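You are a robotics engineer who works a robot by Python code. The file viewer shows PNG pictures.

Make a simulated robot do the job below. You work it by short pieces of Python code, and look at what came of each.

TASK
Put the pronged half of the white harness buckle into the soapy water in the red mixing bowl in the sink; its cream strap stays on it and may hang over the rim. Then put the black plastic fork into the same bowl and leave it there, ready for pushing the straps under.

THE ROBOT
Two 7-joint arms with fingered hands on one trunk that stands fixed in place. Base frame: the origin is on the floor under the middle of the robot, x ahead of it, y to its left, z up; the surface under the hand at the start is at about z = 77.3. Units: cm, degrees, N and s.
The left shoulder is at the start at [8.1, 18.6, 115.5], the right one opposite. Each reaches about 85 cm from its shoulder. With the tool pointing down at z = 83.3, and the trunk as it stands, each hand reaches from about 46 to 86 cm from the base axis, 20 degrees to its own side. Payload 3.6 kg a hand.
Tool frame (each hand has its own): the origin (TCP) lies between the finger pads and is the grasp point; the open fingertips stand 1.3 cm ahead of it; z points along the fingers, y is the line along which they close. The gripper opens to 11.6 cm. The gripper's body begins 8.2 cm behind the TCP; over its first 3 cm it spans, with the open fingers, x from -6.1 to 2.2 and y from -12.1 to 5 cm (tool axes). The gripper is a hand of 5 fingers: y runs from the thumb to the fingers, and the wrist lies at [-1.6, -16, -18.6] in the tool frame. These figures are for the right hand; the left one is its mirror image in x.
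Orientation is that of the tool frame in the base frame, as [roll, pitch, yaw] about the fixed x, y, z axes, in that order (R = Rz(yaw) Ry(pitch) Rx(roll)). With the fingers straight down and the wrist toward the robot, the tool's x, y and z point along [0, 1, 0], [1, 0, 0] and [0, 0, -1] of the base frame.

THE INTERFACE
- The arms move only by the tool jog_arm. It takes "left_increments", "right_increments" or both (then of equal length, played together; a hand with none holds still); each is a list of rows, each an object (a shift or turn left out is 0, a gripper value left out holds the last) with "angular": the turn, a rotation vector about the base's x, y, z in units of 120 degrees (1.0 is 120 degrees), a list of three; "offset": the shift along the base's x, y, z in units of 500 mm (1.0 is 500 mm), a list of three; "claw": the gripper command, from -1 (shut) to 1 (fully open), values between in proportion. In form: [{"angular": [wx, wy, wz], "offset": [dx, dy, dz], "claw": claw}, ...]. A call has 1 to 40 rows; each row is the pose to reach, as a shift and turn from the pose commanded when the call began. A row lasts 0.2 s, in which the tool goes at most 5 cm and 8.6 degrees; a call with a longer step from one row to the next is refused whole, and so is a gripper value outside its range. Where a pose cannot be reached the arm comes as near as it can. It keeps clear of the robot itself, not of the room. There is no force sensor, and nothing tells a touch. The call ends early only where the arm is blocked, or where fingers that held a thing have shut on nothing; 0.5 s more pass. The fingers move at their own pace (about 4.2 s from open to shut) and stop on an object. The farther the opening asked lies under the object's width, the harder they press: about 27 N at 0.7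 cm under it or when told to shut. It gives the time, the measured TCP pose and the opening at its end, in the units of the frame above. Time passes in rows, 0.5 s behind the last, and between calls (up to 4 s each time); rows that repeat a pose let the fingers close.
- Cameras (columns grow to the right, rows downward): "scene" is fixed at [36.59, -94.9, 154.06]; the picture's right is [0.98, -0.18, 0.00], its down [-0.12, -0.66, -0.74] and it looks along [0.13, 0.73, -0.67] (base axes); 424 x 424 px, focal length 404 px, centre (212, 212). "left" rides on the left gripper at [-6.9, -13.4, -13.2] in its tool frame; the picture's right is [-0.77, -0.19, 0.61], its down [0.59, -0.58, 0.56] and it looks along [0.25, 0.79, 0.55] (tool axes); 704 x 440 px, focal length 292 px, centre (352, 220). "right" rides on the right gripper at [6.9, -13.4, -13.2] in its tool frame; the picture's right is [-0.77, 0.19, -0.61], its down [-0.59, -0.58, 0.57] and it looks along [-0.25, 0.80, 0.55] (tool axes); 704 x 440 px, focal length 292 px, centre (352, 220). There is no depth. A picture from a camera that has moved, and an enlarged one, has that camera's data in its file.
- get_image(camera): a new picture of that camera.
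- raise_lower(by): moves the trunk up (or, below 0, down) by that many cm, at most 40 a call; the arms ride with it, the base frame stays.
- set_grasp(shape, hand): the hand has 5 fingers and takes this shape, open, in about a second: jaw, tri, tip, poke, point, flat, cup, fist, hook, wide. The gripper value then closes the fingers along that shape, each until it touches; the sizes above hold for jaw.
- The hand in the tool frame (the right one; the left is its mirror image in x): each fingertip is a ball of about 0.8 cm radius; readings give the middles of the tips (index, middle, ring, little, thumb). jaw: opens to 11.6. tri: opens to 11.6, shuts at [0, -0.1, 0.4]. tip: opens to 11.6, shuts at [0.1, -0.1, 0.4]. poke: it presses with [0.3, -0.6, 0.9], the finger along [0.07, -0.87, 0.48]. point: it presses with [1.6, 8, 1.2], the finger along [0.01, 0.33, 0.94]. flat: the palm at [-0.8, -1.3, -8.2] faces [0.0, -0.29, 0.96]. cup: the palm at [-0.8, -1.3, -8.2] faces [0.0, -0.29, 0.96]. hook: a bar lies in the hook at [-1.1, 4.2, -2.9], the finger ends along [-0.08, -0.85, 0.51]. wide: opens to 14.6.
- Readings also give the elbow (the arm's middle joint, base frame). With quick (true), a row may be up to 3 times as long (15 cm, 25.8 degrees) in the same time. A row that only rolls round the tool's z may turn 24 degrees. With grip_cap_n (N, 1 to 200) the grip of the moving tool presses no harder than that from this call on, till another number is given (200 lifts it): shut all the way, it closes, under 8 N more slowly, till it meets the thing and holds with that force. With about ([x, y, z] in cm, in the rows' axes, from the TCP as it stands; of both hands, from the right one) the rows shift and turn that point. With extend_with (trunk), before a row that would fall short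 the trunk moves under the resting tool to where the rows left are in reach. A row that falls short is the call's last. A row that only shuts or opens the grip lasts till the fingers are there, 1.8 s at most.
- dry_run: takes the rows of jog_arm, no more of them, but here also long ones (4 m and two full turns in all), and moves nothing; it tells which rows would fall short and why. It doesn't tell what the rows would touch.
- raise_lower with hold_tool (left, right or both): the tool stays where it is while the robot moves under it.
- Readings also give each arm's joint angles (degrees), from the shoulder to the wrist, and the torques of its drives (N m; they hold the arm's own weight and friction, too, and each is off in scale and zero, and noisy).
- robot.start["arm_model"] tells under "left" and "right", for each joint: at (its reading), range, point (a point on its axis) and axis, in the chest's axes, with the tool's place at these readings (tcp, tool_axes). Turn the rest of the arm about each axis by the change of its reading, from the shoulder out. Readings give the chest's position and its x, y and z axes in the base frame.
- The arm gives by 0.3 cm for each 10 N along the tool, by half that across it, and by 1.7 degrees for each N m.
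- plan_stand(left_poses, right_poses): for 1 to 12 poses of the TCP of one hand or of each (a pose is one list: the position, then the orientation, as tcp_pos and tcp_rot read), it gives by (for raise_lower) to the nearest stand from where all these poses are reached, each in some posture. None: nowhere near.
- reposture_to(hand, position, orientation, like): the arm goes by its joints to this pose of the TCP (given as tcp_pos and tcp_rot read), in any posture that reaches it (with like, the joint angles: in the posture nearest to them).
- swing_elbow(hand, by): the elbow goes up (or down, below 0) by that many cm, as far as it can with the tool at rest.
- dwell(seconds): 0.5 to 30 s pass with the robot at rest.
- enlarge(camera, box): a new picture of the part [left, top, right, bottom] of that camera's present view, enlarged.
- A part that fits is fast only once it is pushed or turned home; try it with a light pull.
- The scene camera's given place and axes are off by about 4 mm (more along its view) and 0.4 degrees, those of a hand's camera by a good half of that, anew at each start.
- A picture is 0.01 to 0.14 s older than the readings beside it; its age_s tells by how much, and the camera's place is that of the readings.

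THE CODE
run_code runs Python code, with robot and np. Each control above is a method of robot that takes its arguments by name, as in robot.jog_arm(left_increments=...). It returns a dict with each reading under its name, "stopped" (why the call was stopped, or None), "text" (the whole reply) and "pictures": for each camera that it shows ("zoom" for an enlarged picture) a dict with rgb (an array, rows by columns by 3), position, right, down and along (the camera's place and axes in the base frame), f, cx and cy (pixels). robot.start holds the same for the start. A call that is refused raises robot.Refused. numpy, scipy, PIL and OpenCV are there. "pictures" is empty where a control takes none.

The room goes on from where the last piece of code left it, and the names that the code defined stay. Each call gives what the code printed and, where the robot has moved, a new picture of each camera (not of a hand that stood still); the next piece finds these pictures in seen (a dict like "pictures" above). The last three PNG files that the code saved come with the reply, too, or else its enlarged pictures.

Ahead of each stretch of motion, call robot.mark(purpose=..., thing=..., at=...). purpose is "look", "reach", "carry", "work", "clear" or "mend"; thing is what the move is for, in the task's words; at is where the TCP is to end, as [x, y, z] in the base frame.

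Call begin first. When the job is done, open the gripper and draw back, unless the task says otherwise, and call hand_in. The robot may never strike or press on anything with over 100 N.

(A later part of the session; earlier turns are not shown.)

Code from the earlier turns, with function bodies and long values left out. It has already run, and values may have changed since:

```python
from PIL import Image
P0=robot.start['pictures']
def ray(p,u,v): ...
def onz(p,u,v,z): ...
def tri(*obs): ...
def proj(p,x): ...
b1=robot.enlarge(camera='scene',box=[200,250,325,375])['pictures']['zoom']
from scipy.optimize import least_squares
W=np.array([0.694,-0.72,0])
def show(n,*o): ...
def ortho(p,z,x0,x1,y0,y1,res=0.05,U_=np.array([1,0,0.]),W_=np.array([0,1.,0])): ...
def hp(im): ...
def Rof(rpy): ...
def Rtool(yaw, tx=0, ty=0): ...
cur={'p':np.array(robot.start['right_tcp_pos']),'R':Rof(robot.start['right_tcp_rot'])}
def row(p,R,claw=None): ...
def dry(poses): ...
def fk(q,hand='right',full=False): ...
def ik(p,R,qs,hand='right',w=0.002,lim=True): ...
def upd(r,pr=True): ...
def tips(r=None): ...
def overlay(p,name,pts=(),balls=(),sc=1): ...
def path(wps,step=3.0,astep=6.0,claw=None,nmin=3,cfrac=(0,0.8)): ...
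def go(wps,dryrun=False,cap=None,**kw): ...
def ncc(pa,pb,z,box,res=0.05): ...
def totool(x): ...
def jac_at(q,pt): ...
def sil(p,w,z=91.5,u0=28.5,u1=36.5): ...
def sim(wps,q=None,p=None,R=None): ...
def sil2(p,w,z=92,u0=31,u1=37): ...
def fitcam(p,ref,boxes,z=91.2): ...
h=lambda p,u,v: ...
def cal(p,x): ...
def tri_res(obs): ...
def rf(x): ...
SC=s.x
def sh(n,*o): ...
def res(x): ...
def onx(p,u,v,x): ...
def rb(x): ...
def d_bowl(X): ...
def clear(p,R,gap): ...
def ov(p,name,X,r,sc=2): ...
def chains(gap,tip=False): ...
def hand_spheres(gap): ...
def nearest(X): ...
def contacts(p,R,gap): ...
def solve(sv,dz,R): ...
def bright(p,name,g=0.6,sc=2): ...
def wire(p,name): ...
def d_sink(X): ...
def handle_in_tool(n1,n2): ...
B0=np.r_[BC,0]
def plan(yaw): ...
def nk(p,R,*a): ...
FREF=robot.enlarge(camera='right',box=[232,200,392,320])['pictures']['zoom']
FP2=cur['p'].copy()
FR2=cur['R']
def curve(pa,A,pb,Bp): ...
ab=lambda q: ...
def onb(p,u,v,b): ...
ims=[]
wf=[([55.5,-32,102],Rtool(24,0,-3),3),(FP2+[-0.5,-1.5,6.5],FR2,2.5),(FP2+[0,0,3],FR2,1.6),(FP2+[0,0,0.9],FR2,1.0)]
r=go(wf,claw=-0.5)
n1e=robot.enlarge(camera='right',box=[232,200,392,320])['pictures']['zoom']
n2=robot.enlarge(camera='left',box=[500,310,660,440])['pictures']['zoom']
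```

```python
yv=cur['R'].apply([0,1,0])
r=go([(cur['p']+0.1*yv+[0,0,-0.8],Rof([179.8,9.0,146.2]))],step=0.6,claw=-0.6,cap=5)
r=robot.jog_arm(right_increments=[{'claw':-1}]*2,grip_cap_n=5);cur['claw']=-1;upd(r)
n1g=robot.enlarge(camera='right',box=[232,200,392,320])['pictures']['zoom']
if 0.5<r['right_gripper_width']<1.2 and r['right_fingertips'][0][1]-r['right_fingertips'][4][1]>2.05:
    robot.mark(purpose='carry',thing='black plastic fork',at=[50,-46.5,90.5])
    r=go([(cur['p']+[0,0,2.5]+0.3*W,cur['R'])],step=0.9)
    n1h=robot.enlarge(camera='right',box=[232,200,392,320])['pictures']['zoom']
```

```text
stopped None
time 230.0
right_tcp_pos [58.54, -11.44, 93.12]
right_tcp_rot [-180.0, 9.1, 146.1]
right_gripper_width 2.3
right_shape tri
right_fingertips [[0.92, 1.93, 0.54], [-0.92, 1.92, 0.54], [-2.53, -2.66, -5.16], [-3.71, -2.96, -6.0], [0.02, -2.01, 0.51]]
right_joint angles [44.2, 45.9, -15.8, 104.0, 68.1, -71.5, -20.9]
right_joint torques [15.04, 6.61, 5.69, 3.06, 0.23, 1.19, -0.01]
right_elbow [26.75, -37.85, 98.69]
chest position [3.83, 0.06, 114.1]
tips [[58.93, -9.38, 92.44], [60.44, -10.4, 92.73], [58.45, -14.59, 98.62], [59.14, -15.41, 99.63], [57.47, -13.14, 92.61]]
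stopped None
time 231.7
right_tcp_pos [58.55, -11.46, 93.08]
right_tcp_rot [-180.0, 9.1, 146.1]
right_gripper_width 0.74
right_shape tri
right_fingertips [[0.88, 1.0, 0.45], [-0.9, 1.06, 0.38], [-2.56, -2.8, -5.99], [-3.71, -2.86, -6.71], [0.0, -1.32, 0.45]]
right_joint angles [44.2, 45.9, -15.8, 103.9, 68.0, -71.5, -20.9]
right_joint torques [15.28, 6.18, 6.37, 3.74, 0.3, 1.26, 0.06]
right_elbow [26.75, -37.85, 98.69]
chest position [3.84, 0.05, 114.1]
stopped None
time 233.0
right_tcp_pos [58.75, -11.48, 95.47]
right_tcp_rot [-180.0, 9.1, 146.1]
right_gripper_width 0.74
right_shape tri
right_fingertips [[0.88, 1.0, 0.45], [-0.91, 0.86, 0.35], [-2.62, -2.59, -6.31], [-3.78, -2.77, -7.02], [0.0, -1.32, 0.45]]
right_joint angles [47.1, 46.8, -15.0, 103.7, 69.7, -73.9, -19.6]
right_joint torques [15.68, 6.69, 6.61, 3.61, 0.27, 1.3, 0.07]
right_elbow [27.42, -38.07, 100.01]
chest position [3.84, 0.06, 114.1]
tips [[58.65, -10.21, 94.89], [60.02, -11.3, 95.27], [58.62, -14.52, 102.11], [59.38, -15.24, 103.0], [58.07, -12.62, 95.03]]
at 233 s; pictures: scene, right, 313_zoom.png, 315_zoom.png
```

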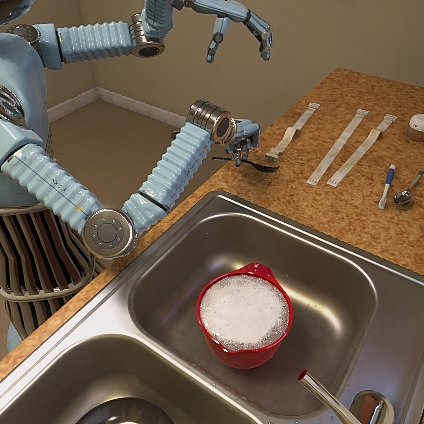

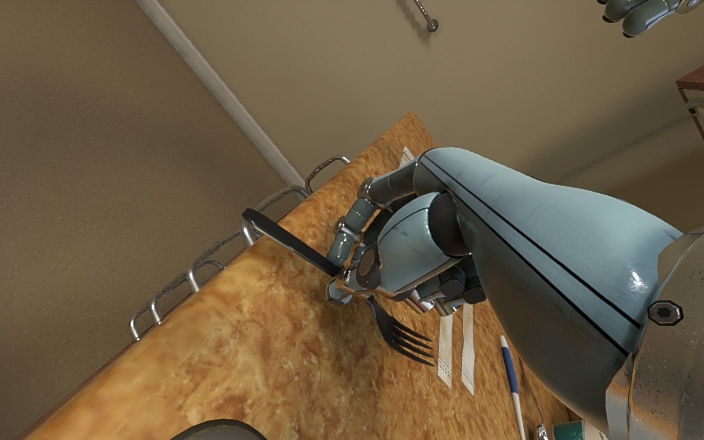

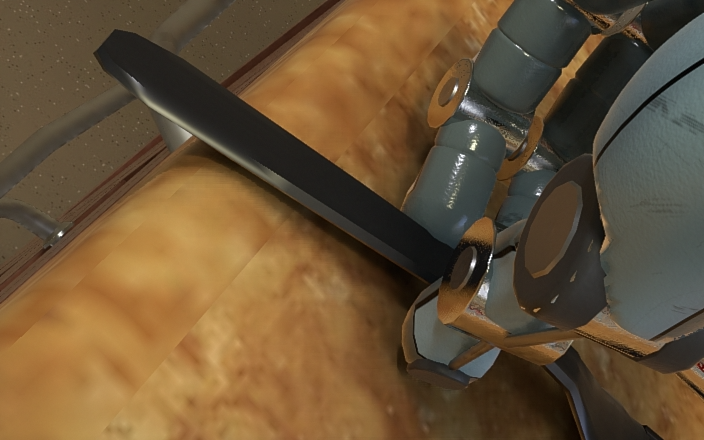

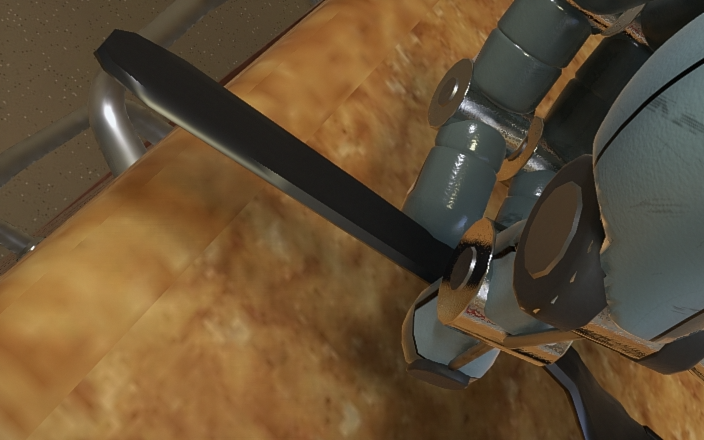

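```python
wp=plan(17);sim(wp)
r=go(wp[:3],astep=5)
m1=robot.enlarge(camera='right',box=[170,150,560,440])['pictures']['zoom']
m3=robot.enlarge(camera='scene',box=[170,215,330,375])['pictures']['zoom']
```

```text
[ 59.3 -15.5 100. ] [ 50.  51. -10. 101.  74. -79. -14.] 0.0 elbow [ 28.  -39.4 102.6] w 47.8 wrist [ 49. -28. 119.]
[ 55.  -31.  102.5] [ 35.  61.  12.  89.  92. -85.  -5.] 0.0 elbow [ 20.8 -45.  103.2] w 46.8 wrist [ 45. -46. 119.]
[ 49.  -44.   99.5] [ 22.  63.  29.  67. 104. -93. -12.] 0.0 elbow [ 15.4 -46.7 101.9] w 44.3 wrist [ 38. -62. 112.]
[ 49.7 -46.2  94. ] [ 25.  61.  26.  55. 102. -93. -23.] 0.0 elbow [ 16.7 -46.  101.3] w 44.7 wrist [ 38. -64. 106.]
[ 49.9 -46.9  89.9] [ 27.  59.  24.  47. 100. -92. -31.] 0.0 elbow [ 17.7 -45.3 100.7] w 44.9 wrist [ 39. -65. 102.]
stopped None
time 237.5
right_tcp_pos [49.06, -44.25, 99.44]
right_tcp_rot [179.2, -43.7, 107.6]
right_gripper_width 0.74
right_shape tri
right_fingertips [[0.88, 1.0, 0.45], [-0.91, 0.86, 0.35], [-2.62, -2.59, -6.31], [-3.78, -2.77, -7.02], [0.0, -1.32, 0.45]]
right_joint angles [21.8, 62.7, 28.8, 67.0, 104.8, -92.1, -12.3]
right_joint torques [9.97, 15.52, 4.79, 4.39, 1.3, 0.69, -0.07]
right_elbow [15.2, -46.93, 102.07]
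chest position [3.82, 0.03, 114.1]
tips [[49.74, -43.05, 99.73], [50.01, -44.39, 98.57], [48.39, -51.0, 102.17], [48.61, -52.32, 101.88], [47.71, -44.34, 99.1]]
at 238 s; pictures: scene, right, 318_zoom.png, 319_zoom.png
```

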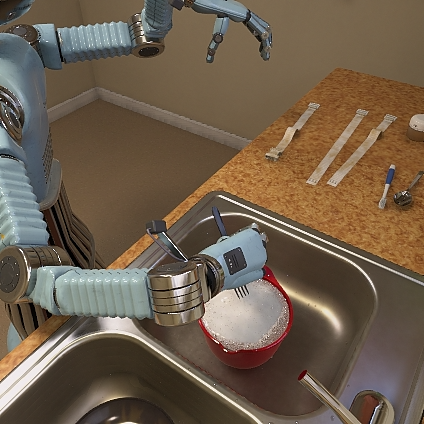

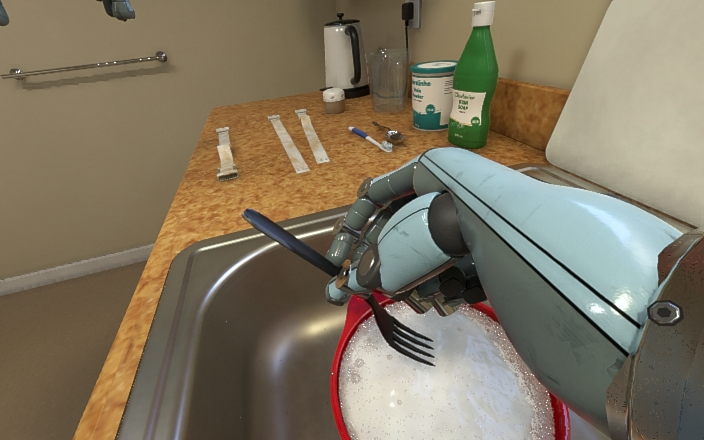

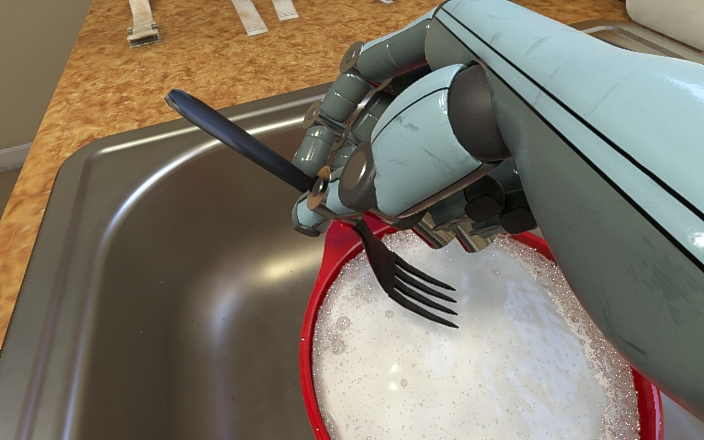

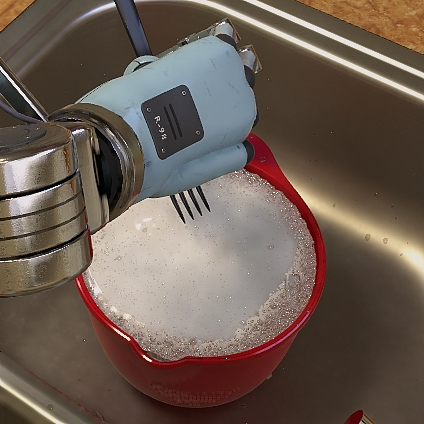

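```python
yaw=17;d=np.array([np.cos(np.radians(yaw-90)),np.sin(np.radians(yaw-90)),0])
r=go([(B0-6.5*d+[0,0,94.0],Rtool(yaw,0,41))],step=0.7)
m1=robot.enlarge(camera='right',box=[170,150,560,440])['pictures']['zoom']
m3=robot.enlarge(camera='scene',box=[170,215,330,375])['pictures']['zoom']
```

```text
stopped None
time 240.1
right_tcp_pos [49.28, -44.67, 94.04]
right_tcp_rot [-179.4, -41.0, 106.7]
right_gripper_width 0.74
right_shape tri
right_fingertips [[0.88, 1.0, 0.45], [-0.91, 0.86, 0.35], [-2.62, -2.59, -6.31], [-3.78, -2.77, -7.02], [0.0, -1.32, 0.45]]
right_joint angles [20.0, 59.6, 27.1, 65.4, 101.5, -89.8, -18.9]
right_joint torques [9.48, 14.7, 4.7, 4.62, 1.37, 0.66, -0.05]
right_elbow [14.92, -46.17, 100.24]
chest position [3.83, 0.03, 114.1]
tips [[49.96, -43.46, 94.27], [50.23, -44.86, 93.17], [48.63, -51.27, 97.1], [48.85, -52.61, 96.88], [47.93, -44.78, 93.71]]
at 240 s; pictures: scene, right, 322_zoom.png, 323_zoom.png
```

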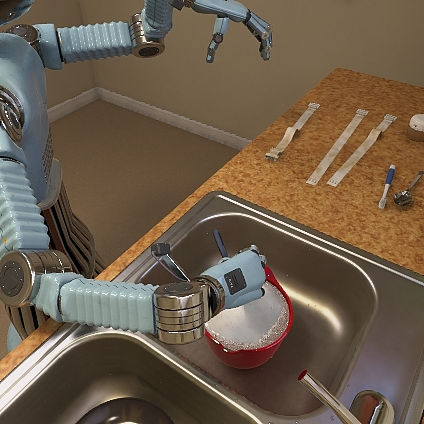

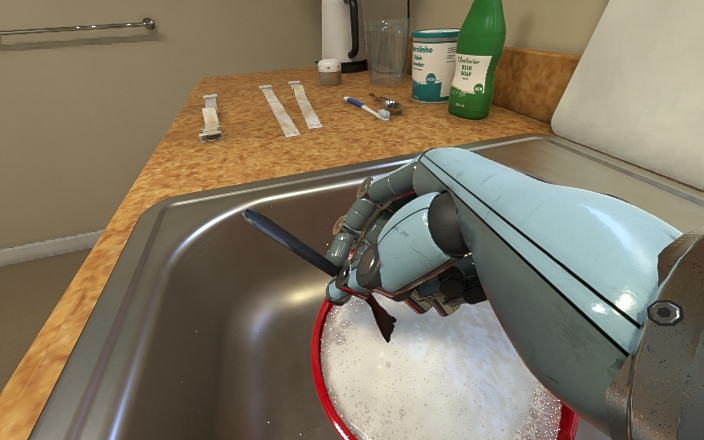

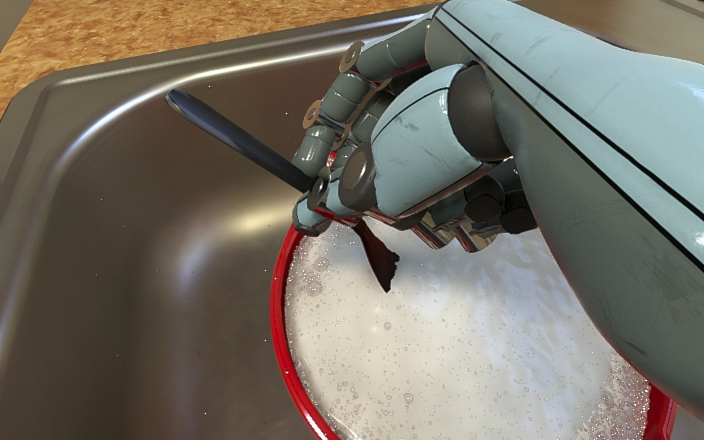

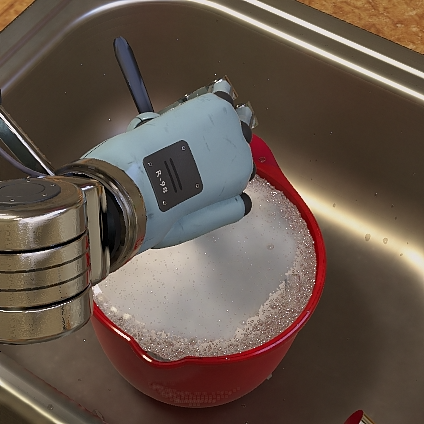

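```python
r=go([(B0-4.6*d+[0,0,90.2],Rtool(yaw,0,37))],step=0.55)
m1=robot.enlarge(camera='right',box=[170,150,560,440])['pictures']['zoom']
m3=robot.enlarge(camera='scene',box=[170,215,330,375])['pictures']['zoom']
```

```text
stopped None
time 242.8
right_tcp_pos [49.83, -46.6, 90.23]
right_tcp_rot [179.7, -37.2, 107.2]
right_gripper_width 0.74
right_shape tri
right_fingertips [[0.88, 1.0, 0.45], [-0.91, 0.86, 0.35], [-2.62, -2.59, -6.31], [-3.78, -2.77, -7.02], [0.0, -1.32, 0.45]]
right_joint angles [21.4, 58.3, 25.6, 58.9, 98.7, -88.1, -28.4]
right_joint torques [9.64, 15.49, 4.92, 4.75, 1.6, 0.53, -0.06]
right_elbow [15.73, -45.87, 99.5]
chest position [3.83, 0.03, 114.1]
tips [[50.5, -45.38, 90.41], [50.81, -46.84, 89.4], [49.07, -53.01, 93.66], [49.29, -54.35, 93.52], [48.49, -46.73, 89.87]]
at 243 s; pictures: scene, right, 326_zoom.png, 327_zoom.png
```

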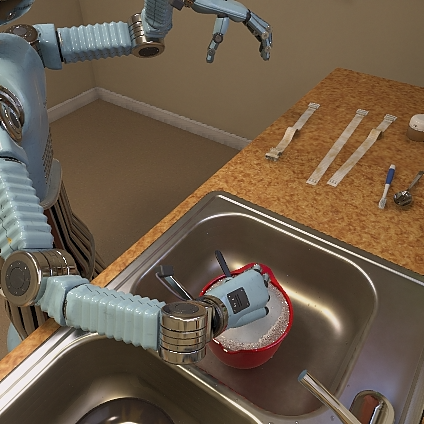

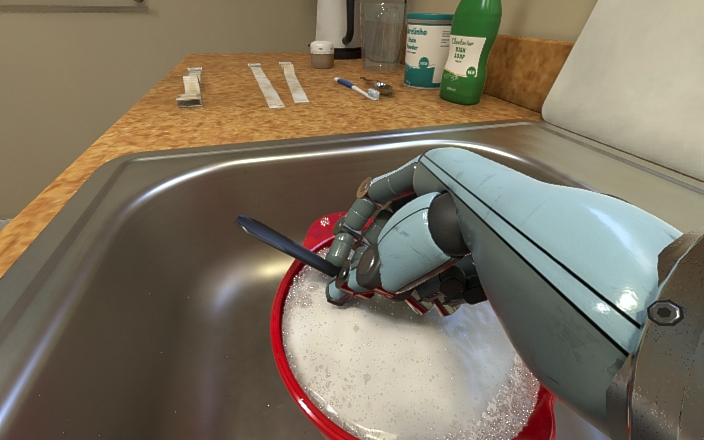

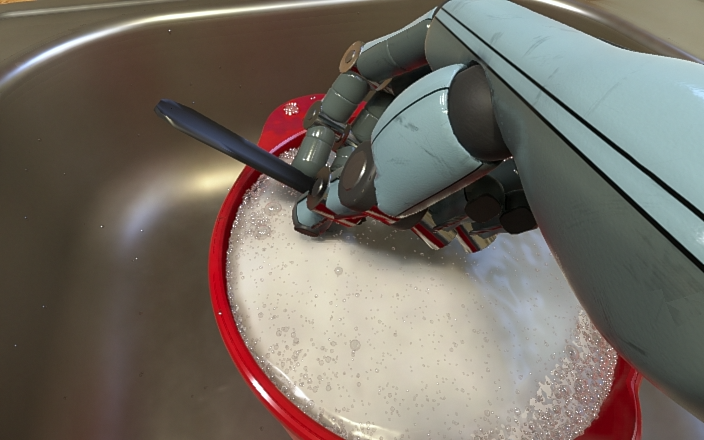

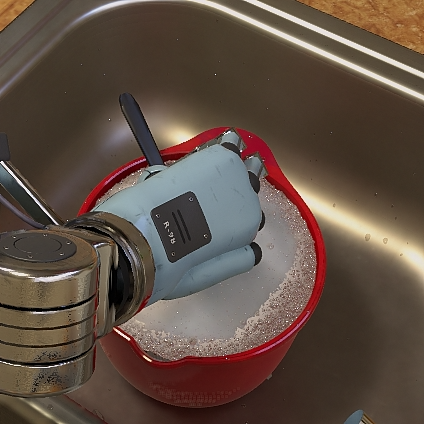

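```python
robot.mark(purpose='clear',thing='black plastic fork',at=[48,-43,108])
r=robot.jog_arm(right_increments=[{'claw':-0.35}]);cur['claw']=-0.35;upd(r)
m1=robot.enlarge(camera='right',box=[170,150,560,440])['pictures']['zoom']
m3=robot.enlarge(camera='scene',box=[170,215,330,375])['pictures']['zoom']
```

```text
stopped None
time 244.9
right_tcp_pos [49.83, -46.6, 90.24]
right_tcp_rot [179.5, -37.3, 107.4]
right_gripper_width 3.81
right_shape tri
right_fingertips [[0.86, 2.65, 0.49], [-0.9, 2.6, 0.34], [-2.57, -2.65, -5.17], [-3.69, -2.94, -6.1], [-0.02, -2.84, 0.41]]
right_joint angles [21.4, 58.3, 25.6, 58.9, 98.7, -88.1, -28.4]
right_joint torques [9.97, 16.07, 4.11, 4.65, 1.43, 0.45, -0.05]
right_elbow [15.73, -45.87, 99.5]
chest position [3.83, 0.03, 114.1]
at 245 s; pictures: scene, right, 330_zoom.png, 331_zoom.png
```

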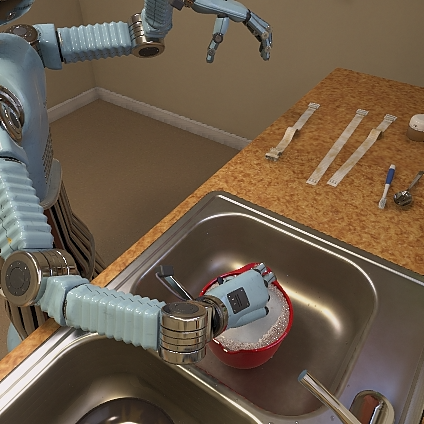

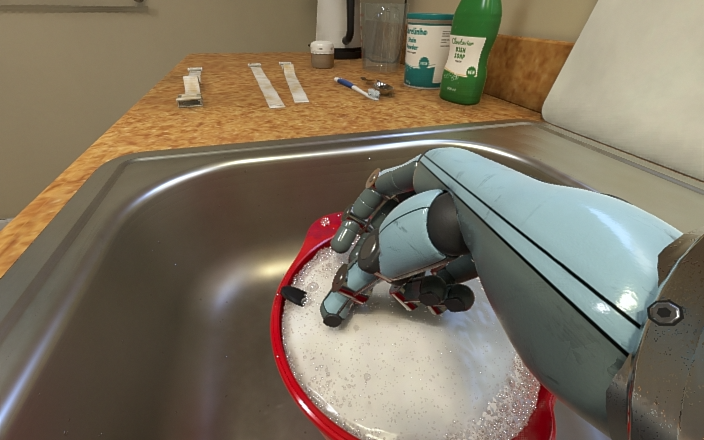

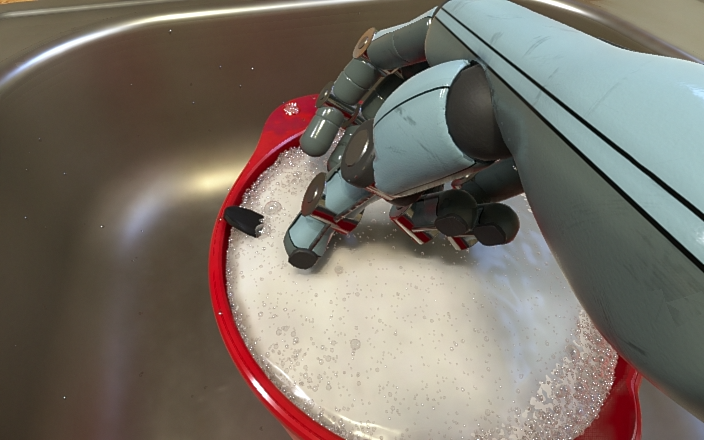

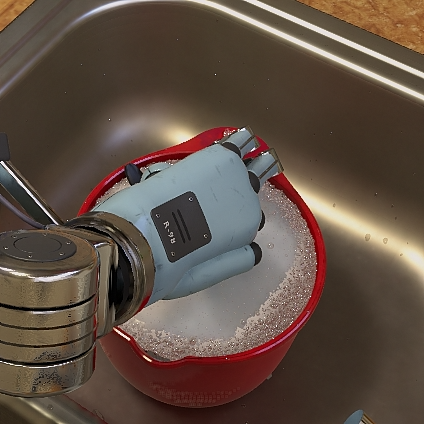

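```python
robot.mark(purpose='clear',thing='black plastic fork',at=[50,-34,111])
wc=[([49.8,-46.3,95.5],Rtool(17,0,34),1.5),([50,-41,105],Rtool(4,0,15),2.5),([50,-34,111],Rtool(-8,0,0),2.2)]
r=go(wc,claw=1.0,cfrac=(0.3,0.95),astep=5)
m1=robot.enlarge(camera='right',box=[130,230,470,440])['pictures']['zoom']
m3=cal(robot.enlarge(camera='scene',box=[120,195,390,424])['pictures']['zoom'],SC)
m4=cal(robot.enlarge(camera='scene',box=[185,250,310,375])['pictures']['zoom'],SC)
```

```text
stopped None
time 248.9
right_tcp_pos [49.93, -34.05, 110.94]
right_tcp_rot [180.0, 0.0, 81.7]
right_gripper_width 11.58
right_shape tri
right_fingertips [[1.02, 6.46, 0.52], [-0.87, 6.62, 0.52], [-2.57, -2.65, -5.17], [-3.77, -2.88, -5.9], [0.0, -6.57, 0.36]]
right_joint angles [30.0, 90.2, 10.6, 122.2, 72.1, -84.0, 47.1]
right_joint torques [8.62, 11.0, 7.12, -0.51, -0.97, 0.9, 0.02]
right_elbow [14.01, -49.67, 116.1]
chest position [3.84, 0.03, 114.09]
tips [[56.47, -33.97, 110.42], [56.36, -35.87, 110.42], [46.94, -36.21, 116.11], [46.54, -37.36, 116.84], [43.43, -33.1, 110.58]]
at 249 s; pictures: scene, right, 334_zoom.png, 335_zoom.png, 336_zoom.png
```

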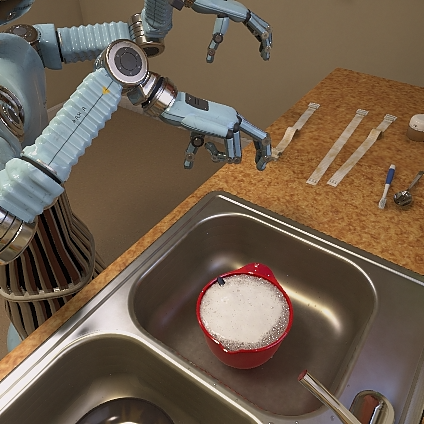

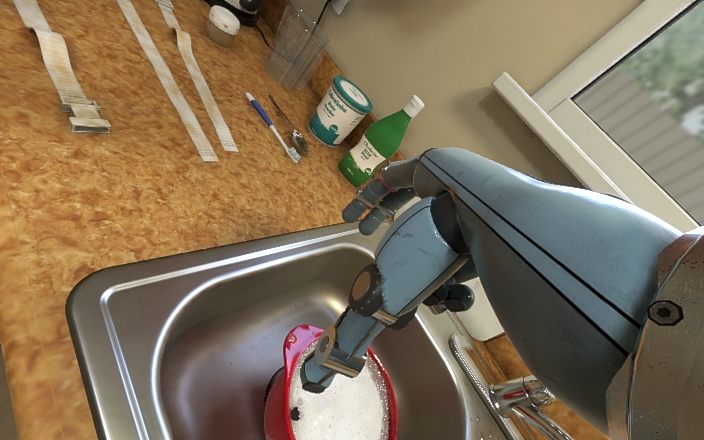

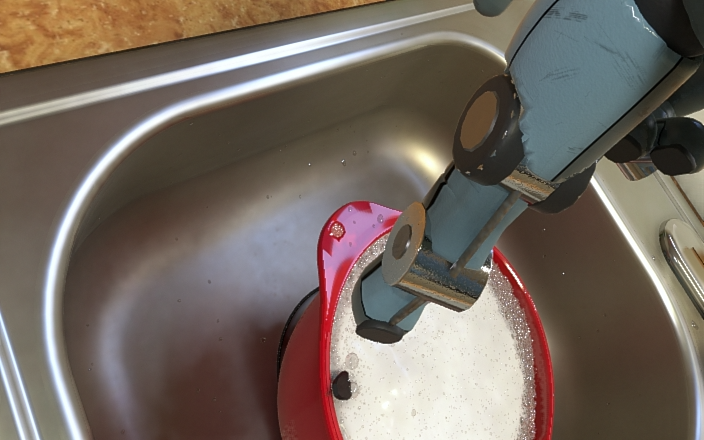

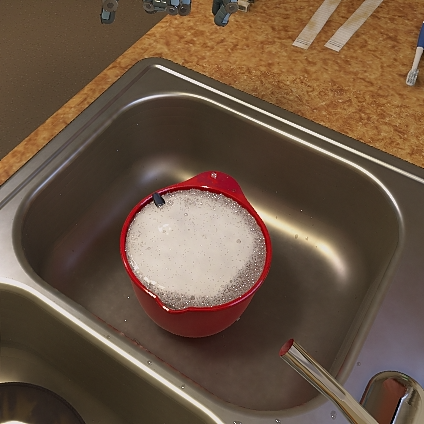

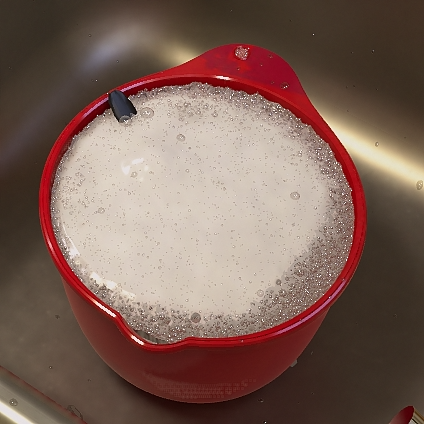

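```python
r=robot.dwell(seconds=8)
m4=cal(robot.enlarge(camera='scene',box=[185,250,310,375])['pictures']['zoom'],SC)
m5=robot.enlarge(camera='scene',box=[255,342,285,372])['pictures']['zoom']
m6=robot.enlarge(camera='right',box=[240,290,430,440])['pictures']['zoom']
pts=[(39,200),(46,155),(75,113),(130,82),(45,245),(72,285),(230,341),(290,325),(340,290),(365,235),(355,170)]
s=least_squares(lambda x:[np.hypot(*(onz(m4,u,v,88.39)[:2]-x))-9.2 for u,v in pts],[51,-51]);print('bowl',s.x,'shift',np.linalg.norm(s.x-[54.54,-50.75]))
a0=onz(cal(b1,SC),248,46,88.7)[:2]-[54.54,-50.75];a1=onz(m4,242,52,88.7)[:2]-s.x;print('turn',np.degrees(np.arctan2(a1[1],a1[0])-np.arctan2(a0[1],a0[0])))
PLe=robot.get_image(camera='left')['pictures']['left']
Image.fromarray(np.hstack([m4['rgb'],m5['rgb']])).save('a.png');Image.fromarray(m6['rgb']).save('b.png');Image.fromarray(np.vstack([P0['left']['rgb'],PLe['rgb']])).save('c.png')
```

```text
bowl [ 51.13126359 -50.66034575] shift 3.4099152195883002
turn 1.1841925904015576
at 257 s; pictures: scene, a.png, b.png, c.png
```

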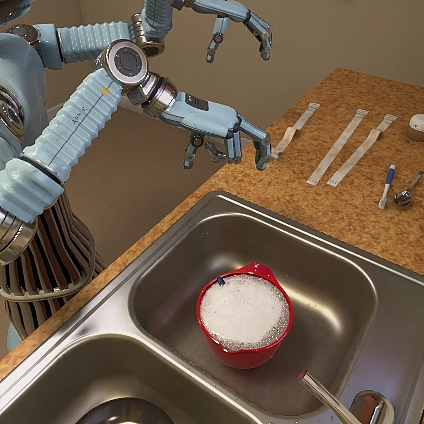

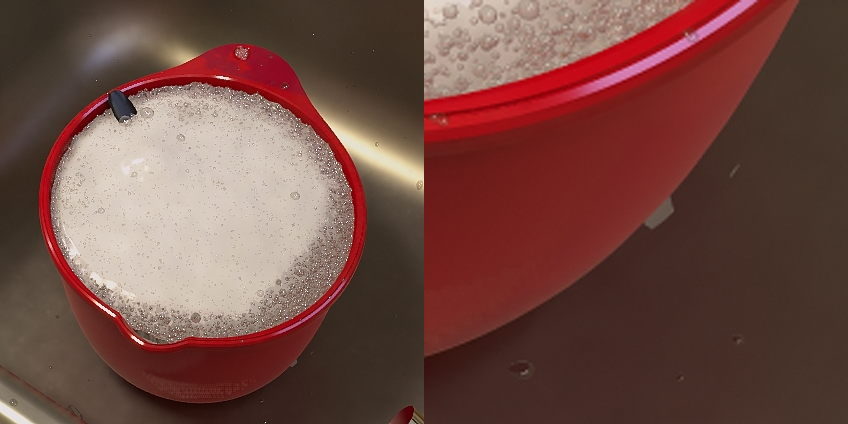

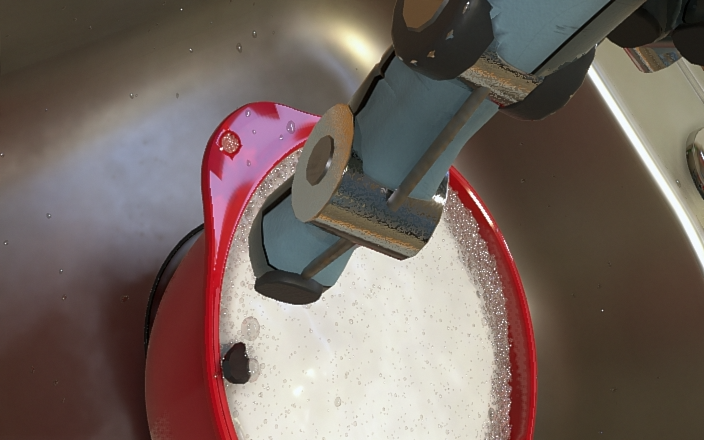

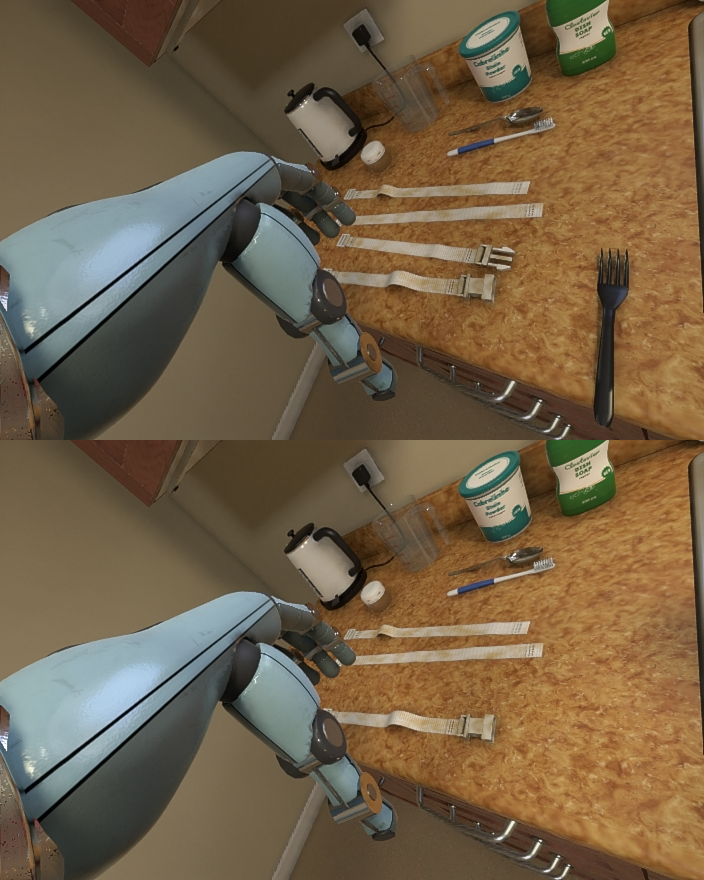

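```python
from PIL import Image
r = robot.get_image(camera="scene")
Image.fromarray(r["pictures"]["scene"]["rgb"]).resize((848,848)).save("final_scene.png")
z = robot.enlarge(camera="scene", box=[190, 270, 330, 410])
Image.fromarray(z["pictures"]["zoom"]["rgb"]).save("final_zoom.png")
rr = robot.get_image(camera="right")
Image.fromarray(rr["pictures"]["right"]["rgb"]).save("final_right.png")
print(rr["text"][:1500])
```

```text
taken
at 257 s; pictures: final_scene.png, final_zoom.png, final_right.png
```

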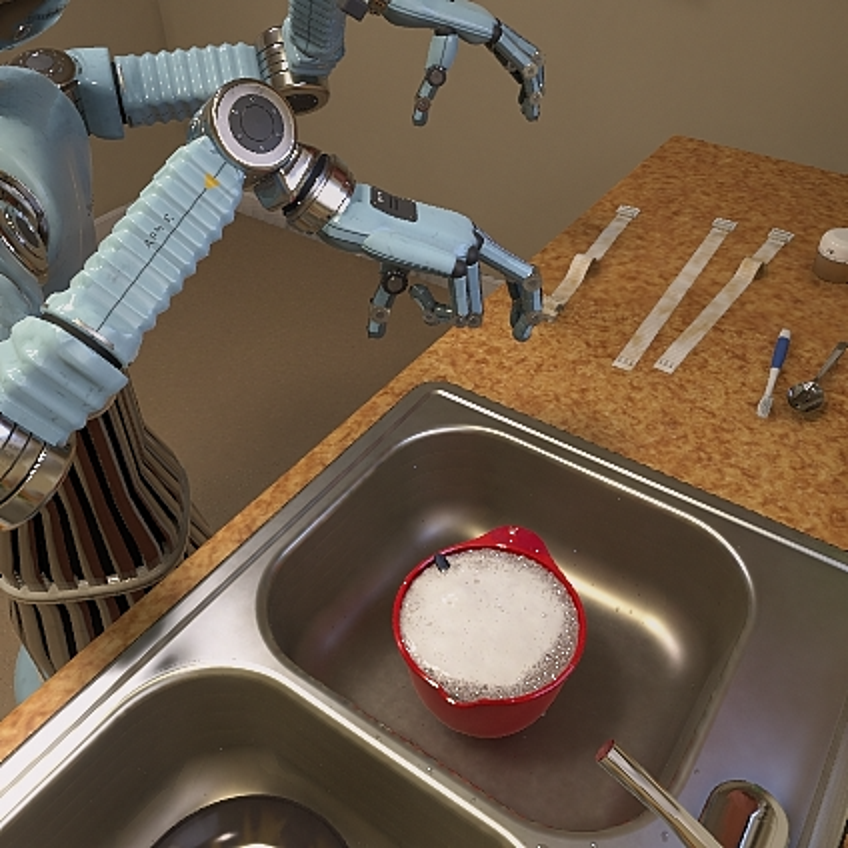

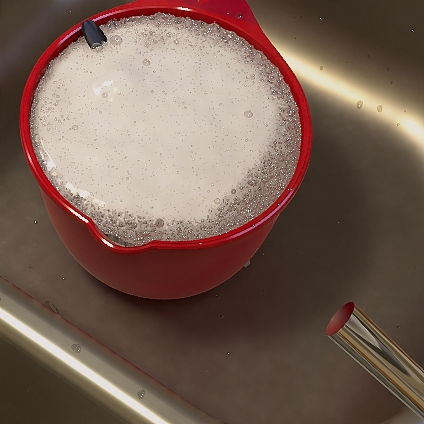

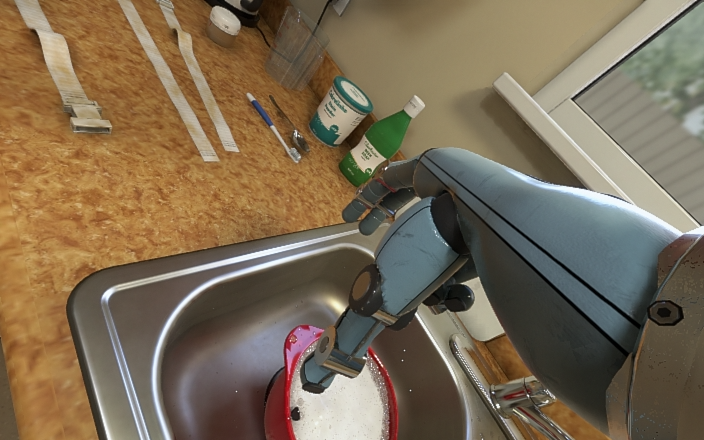

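Request:
hand_in()

```text
Handed in.
```

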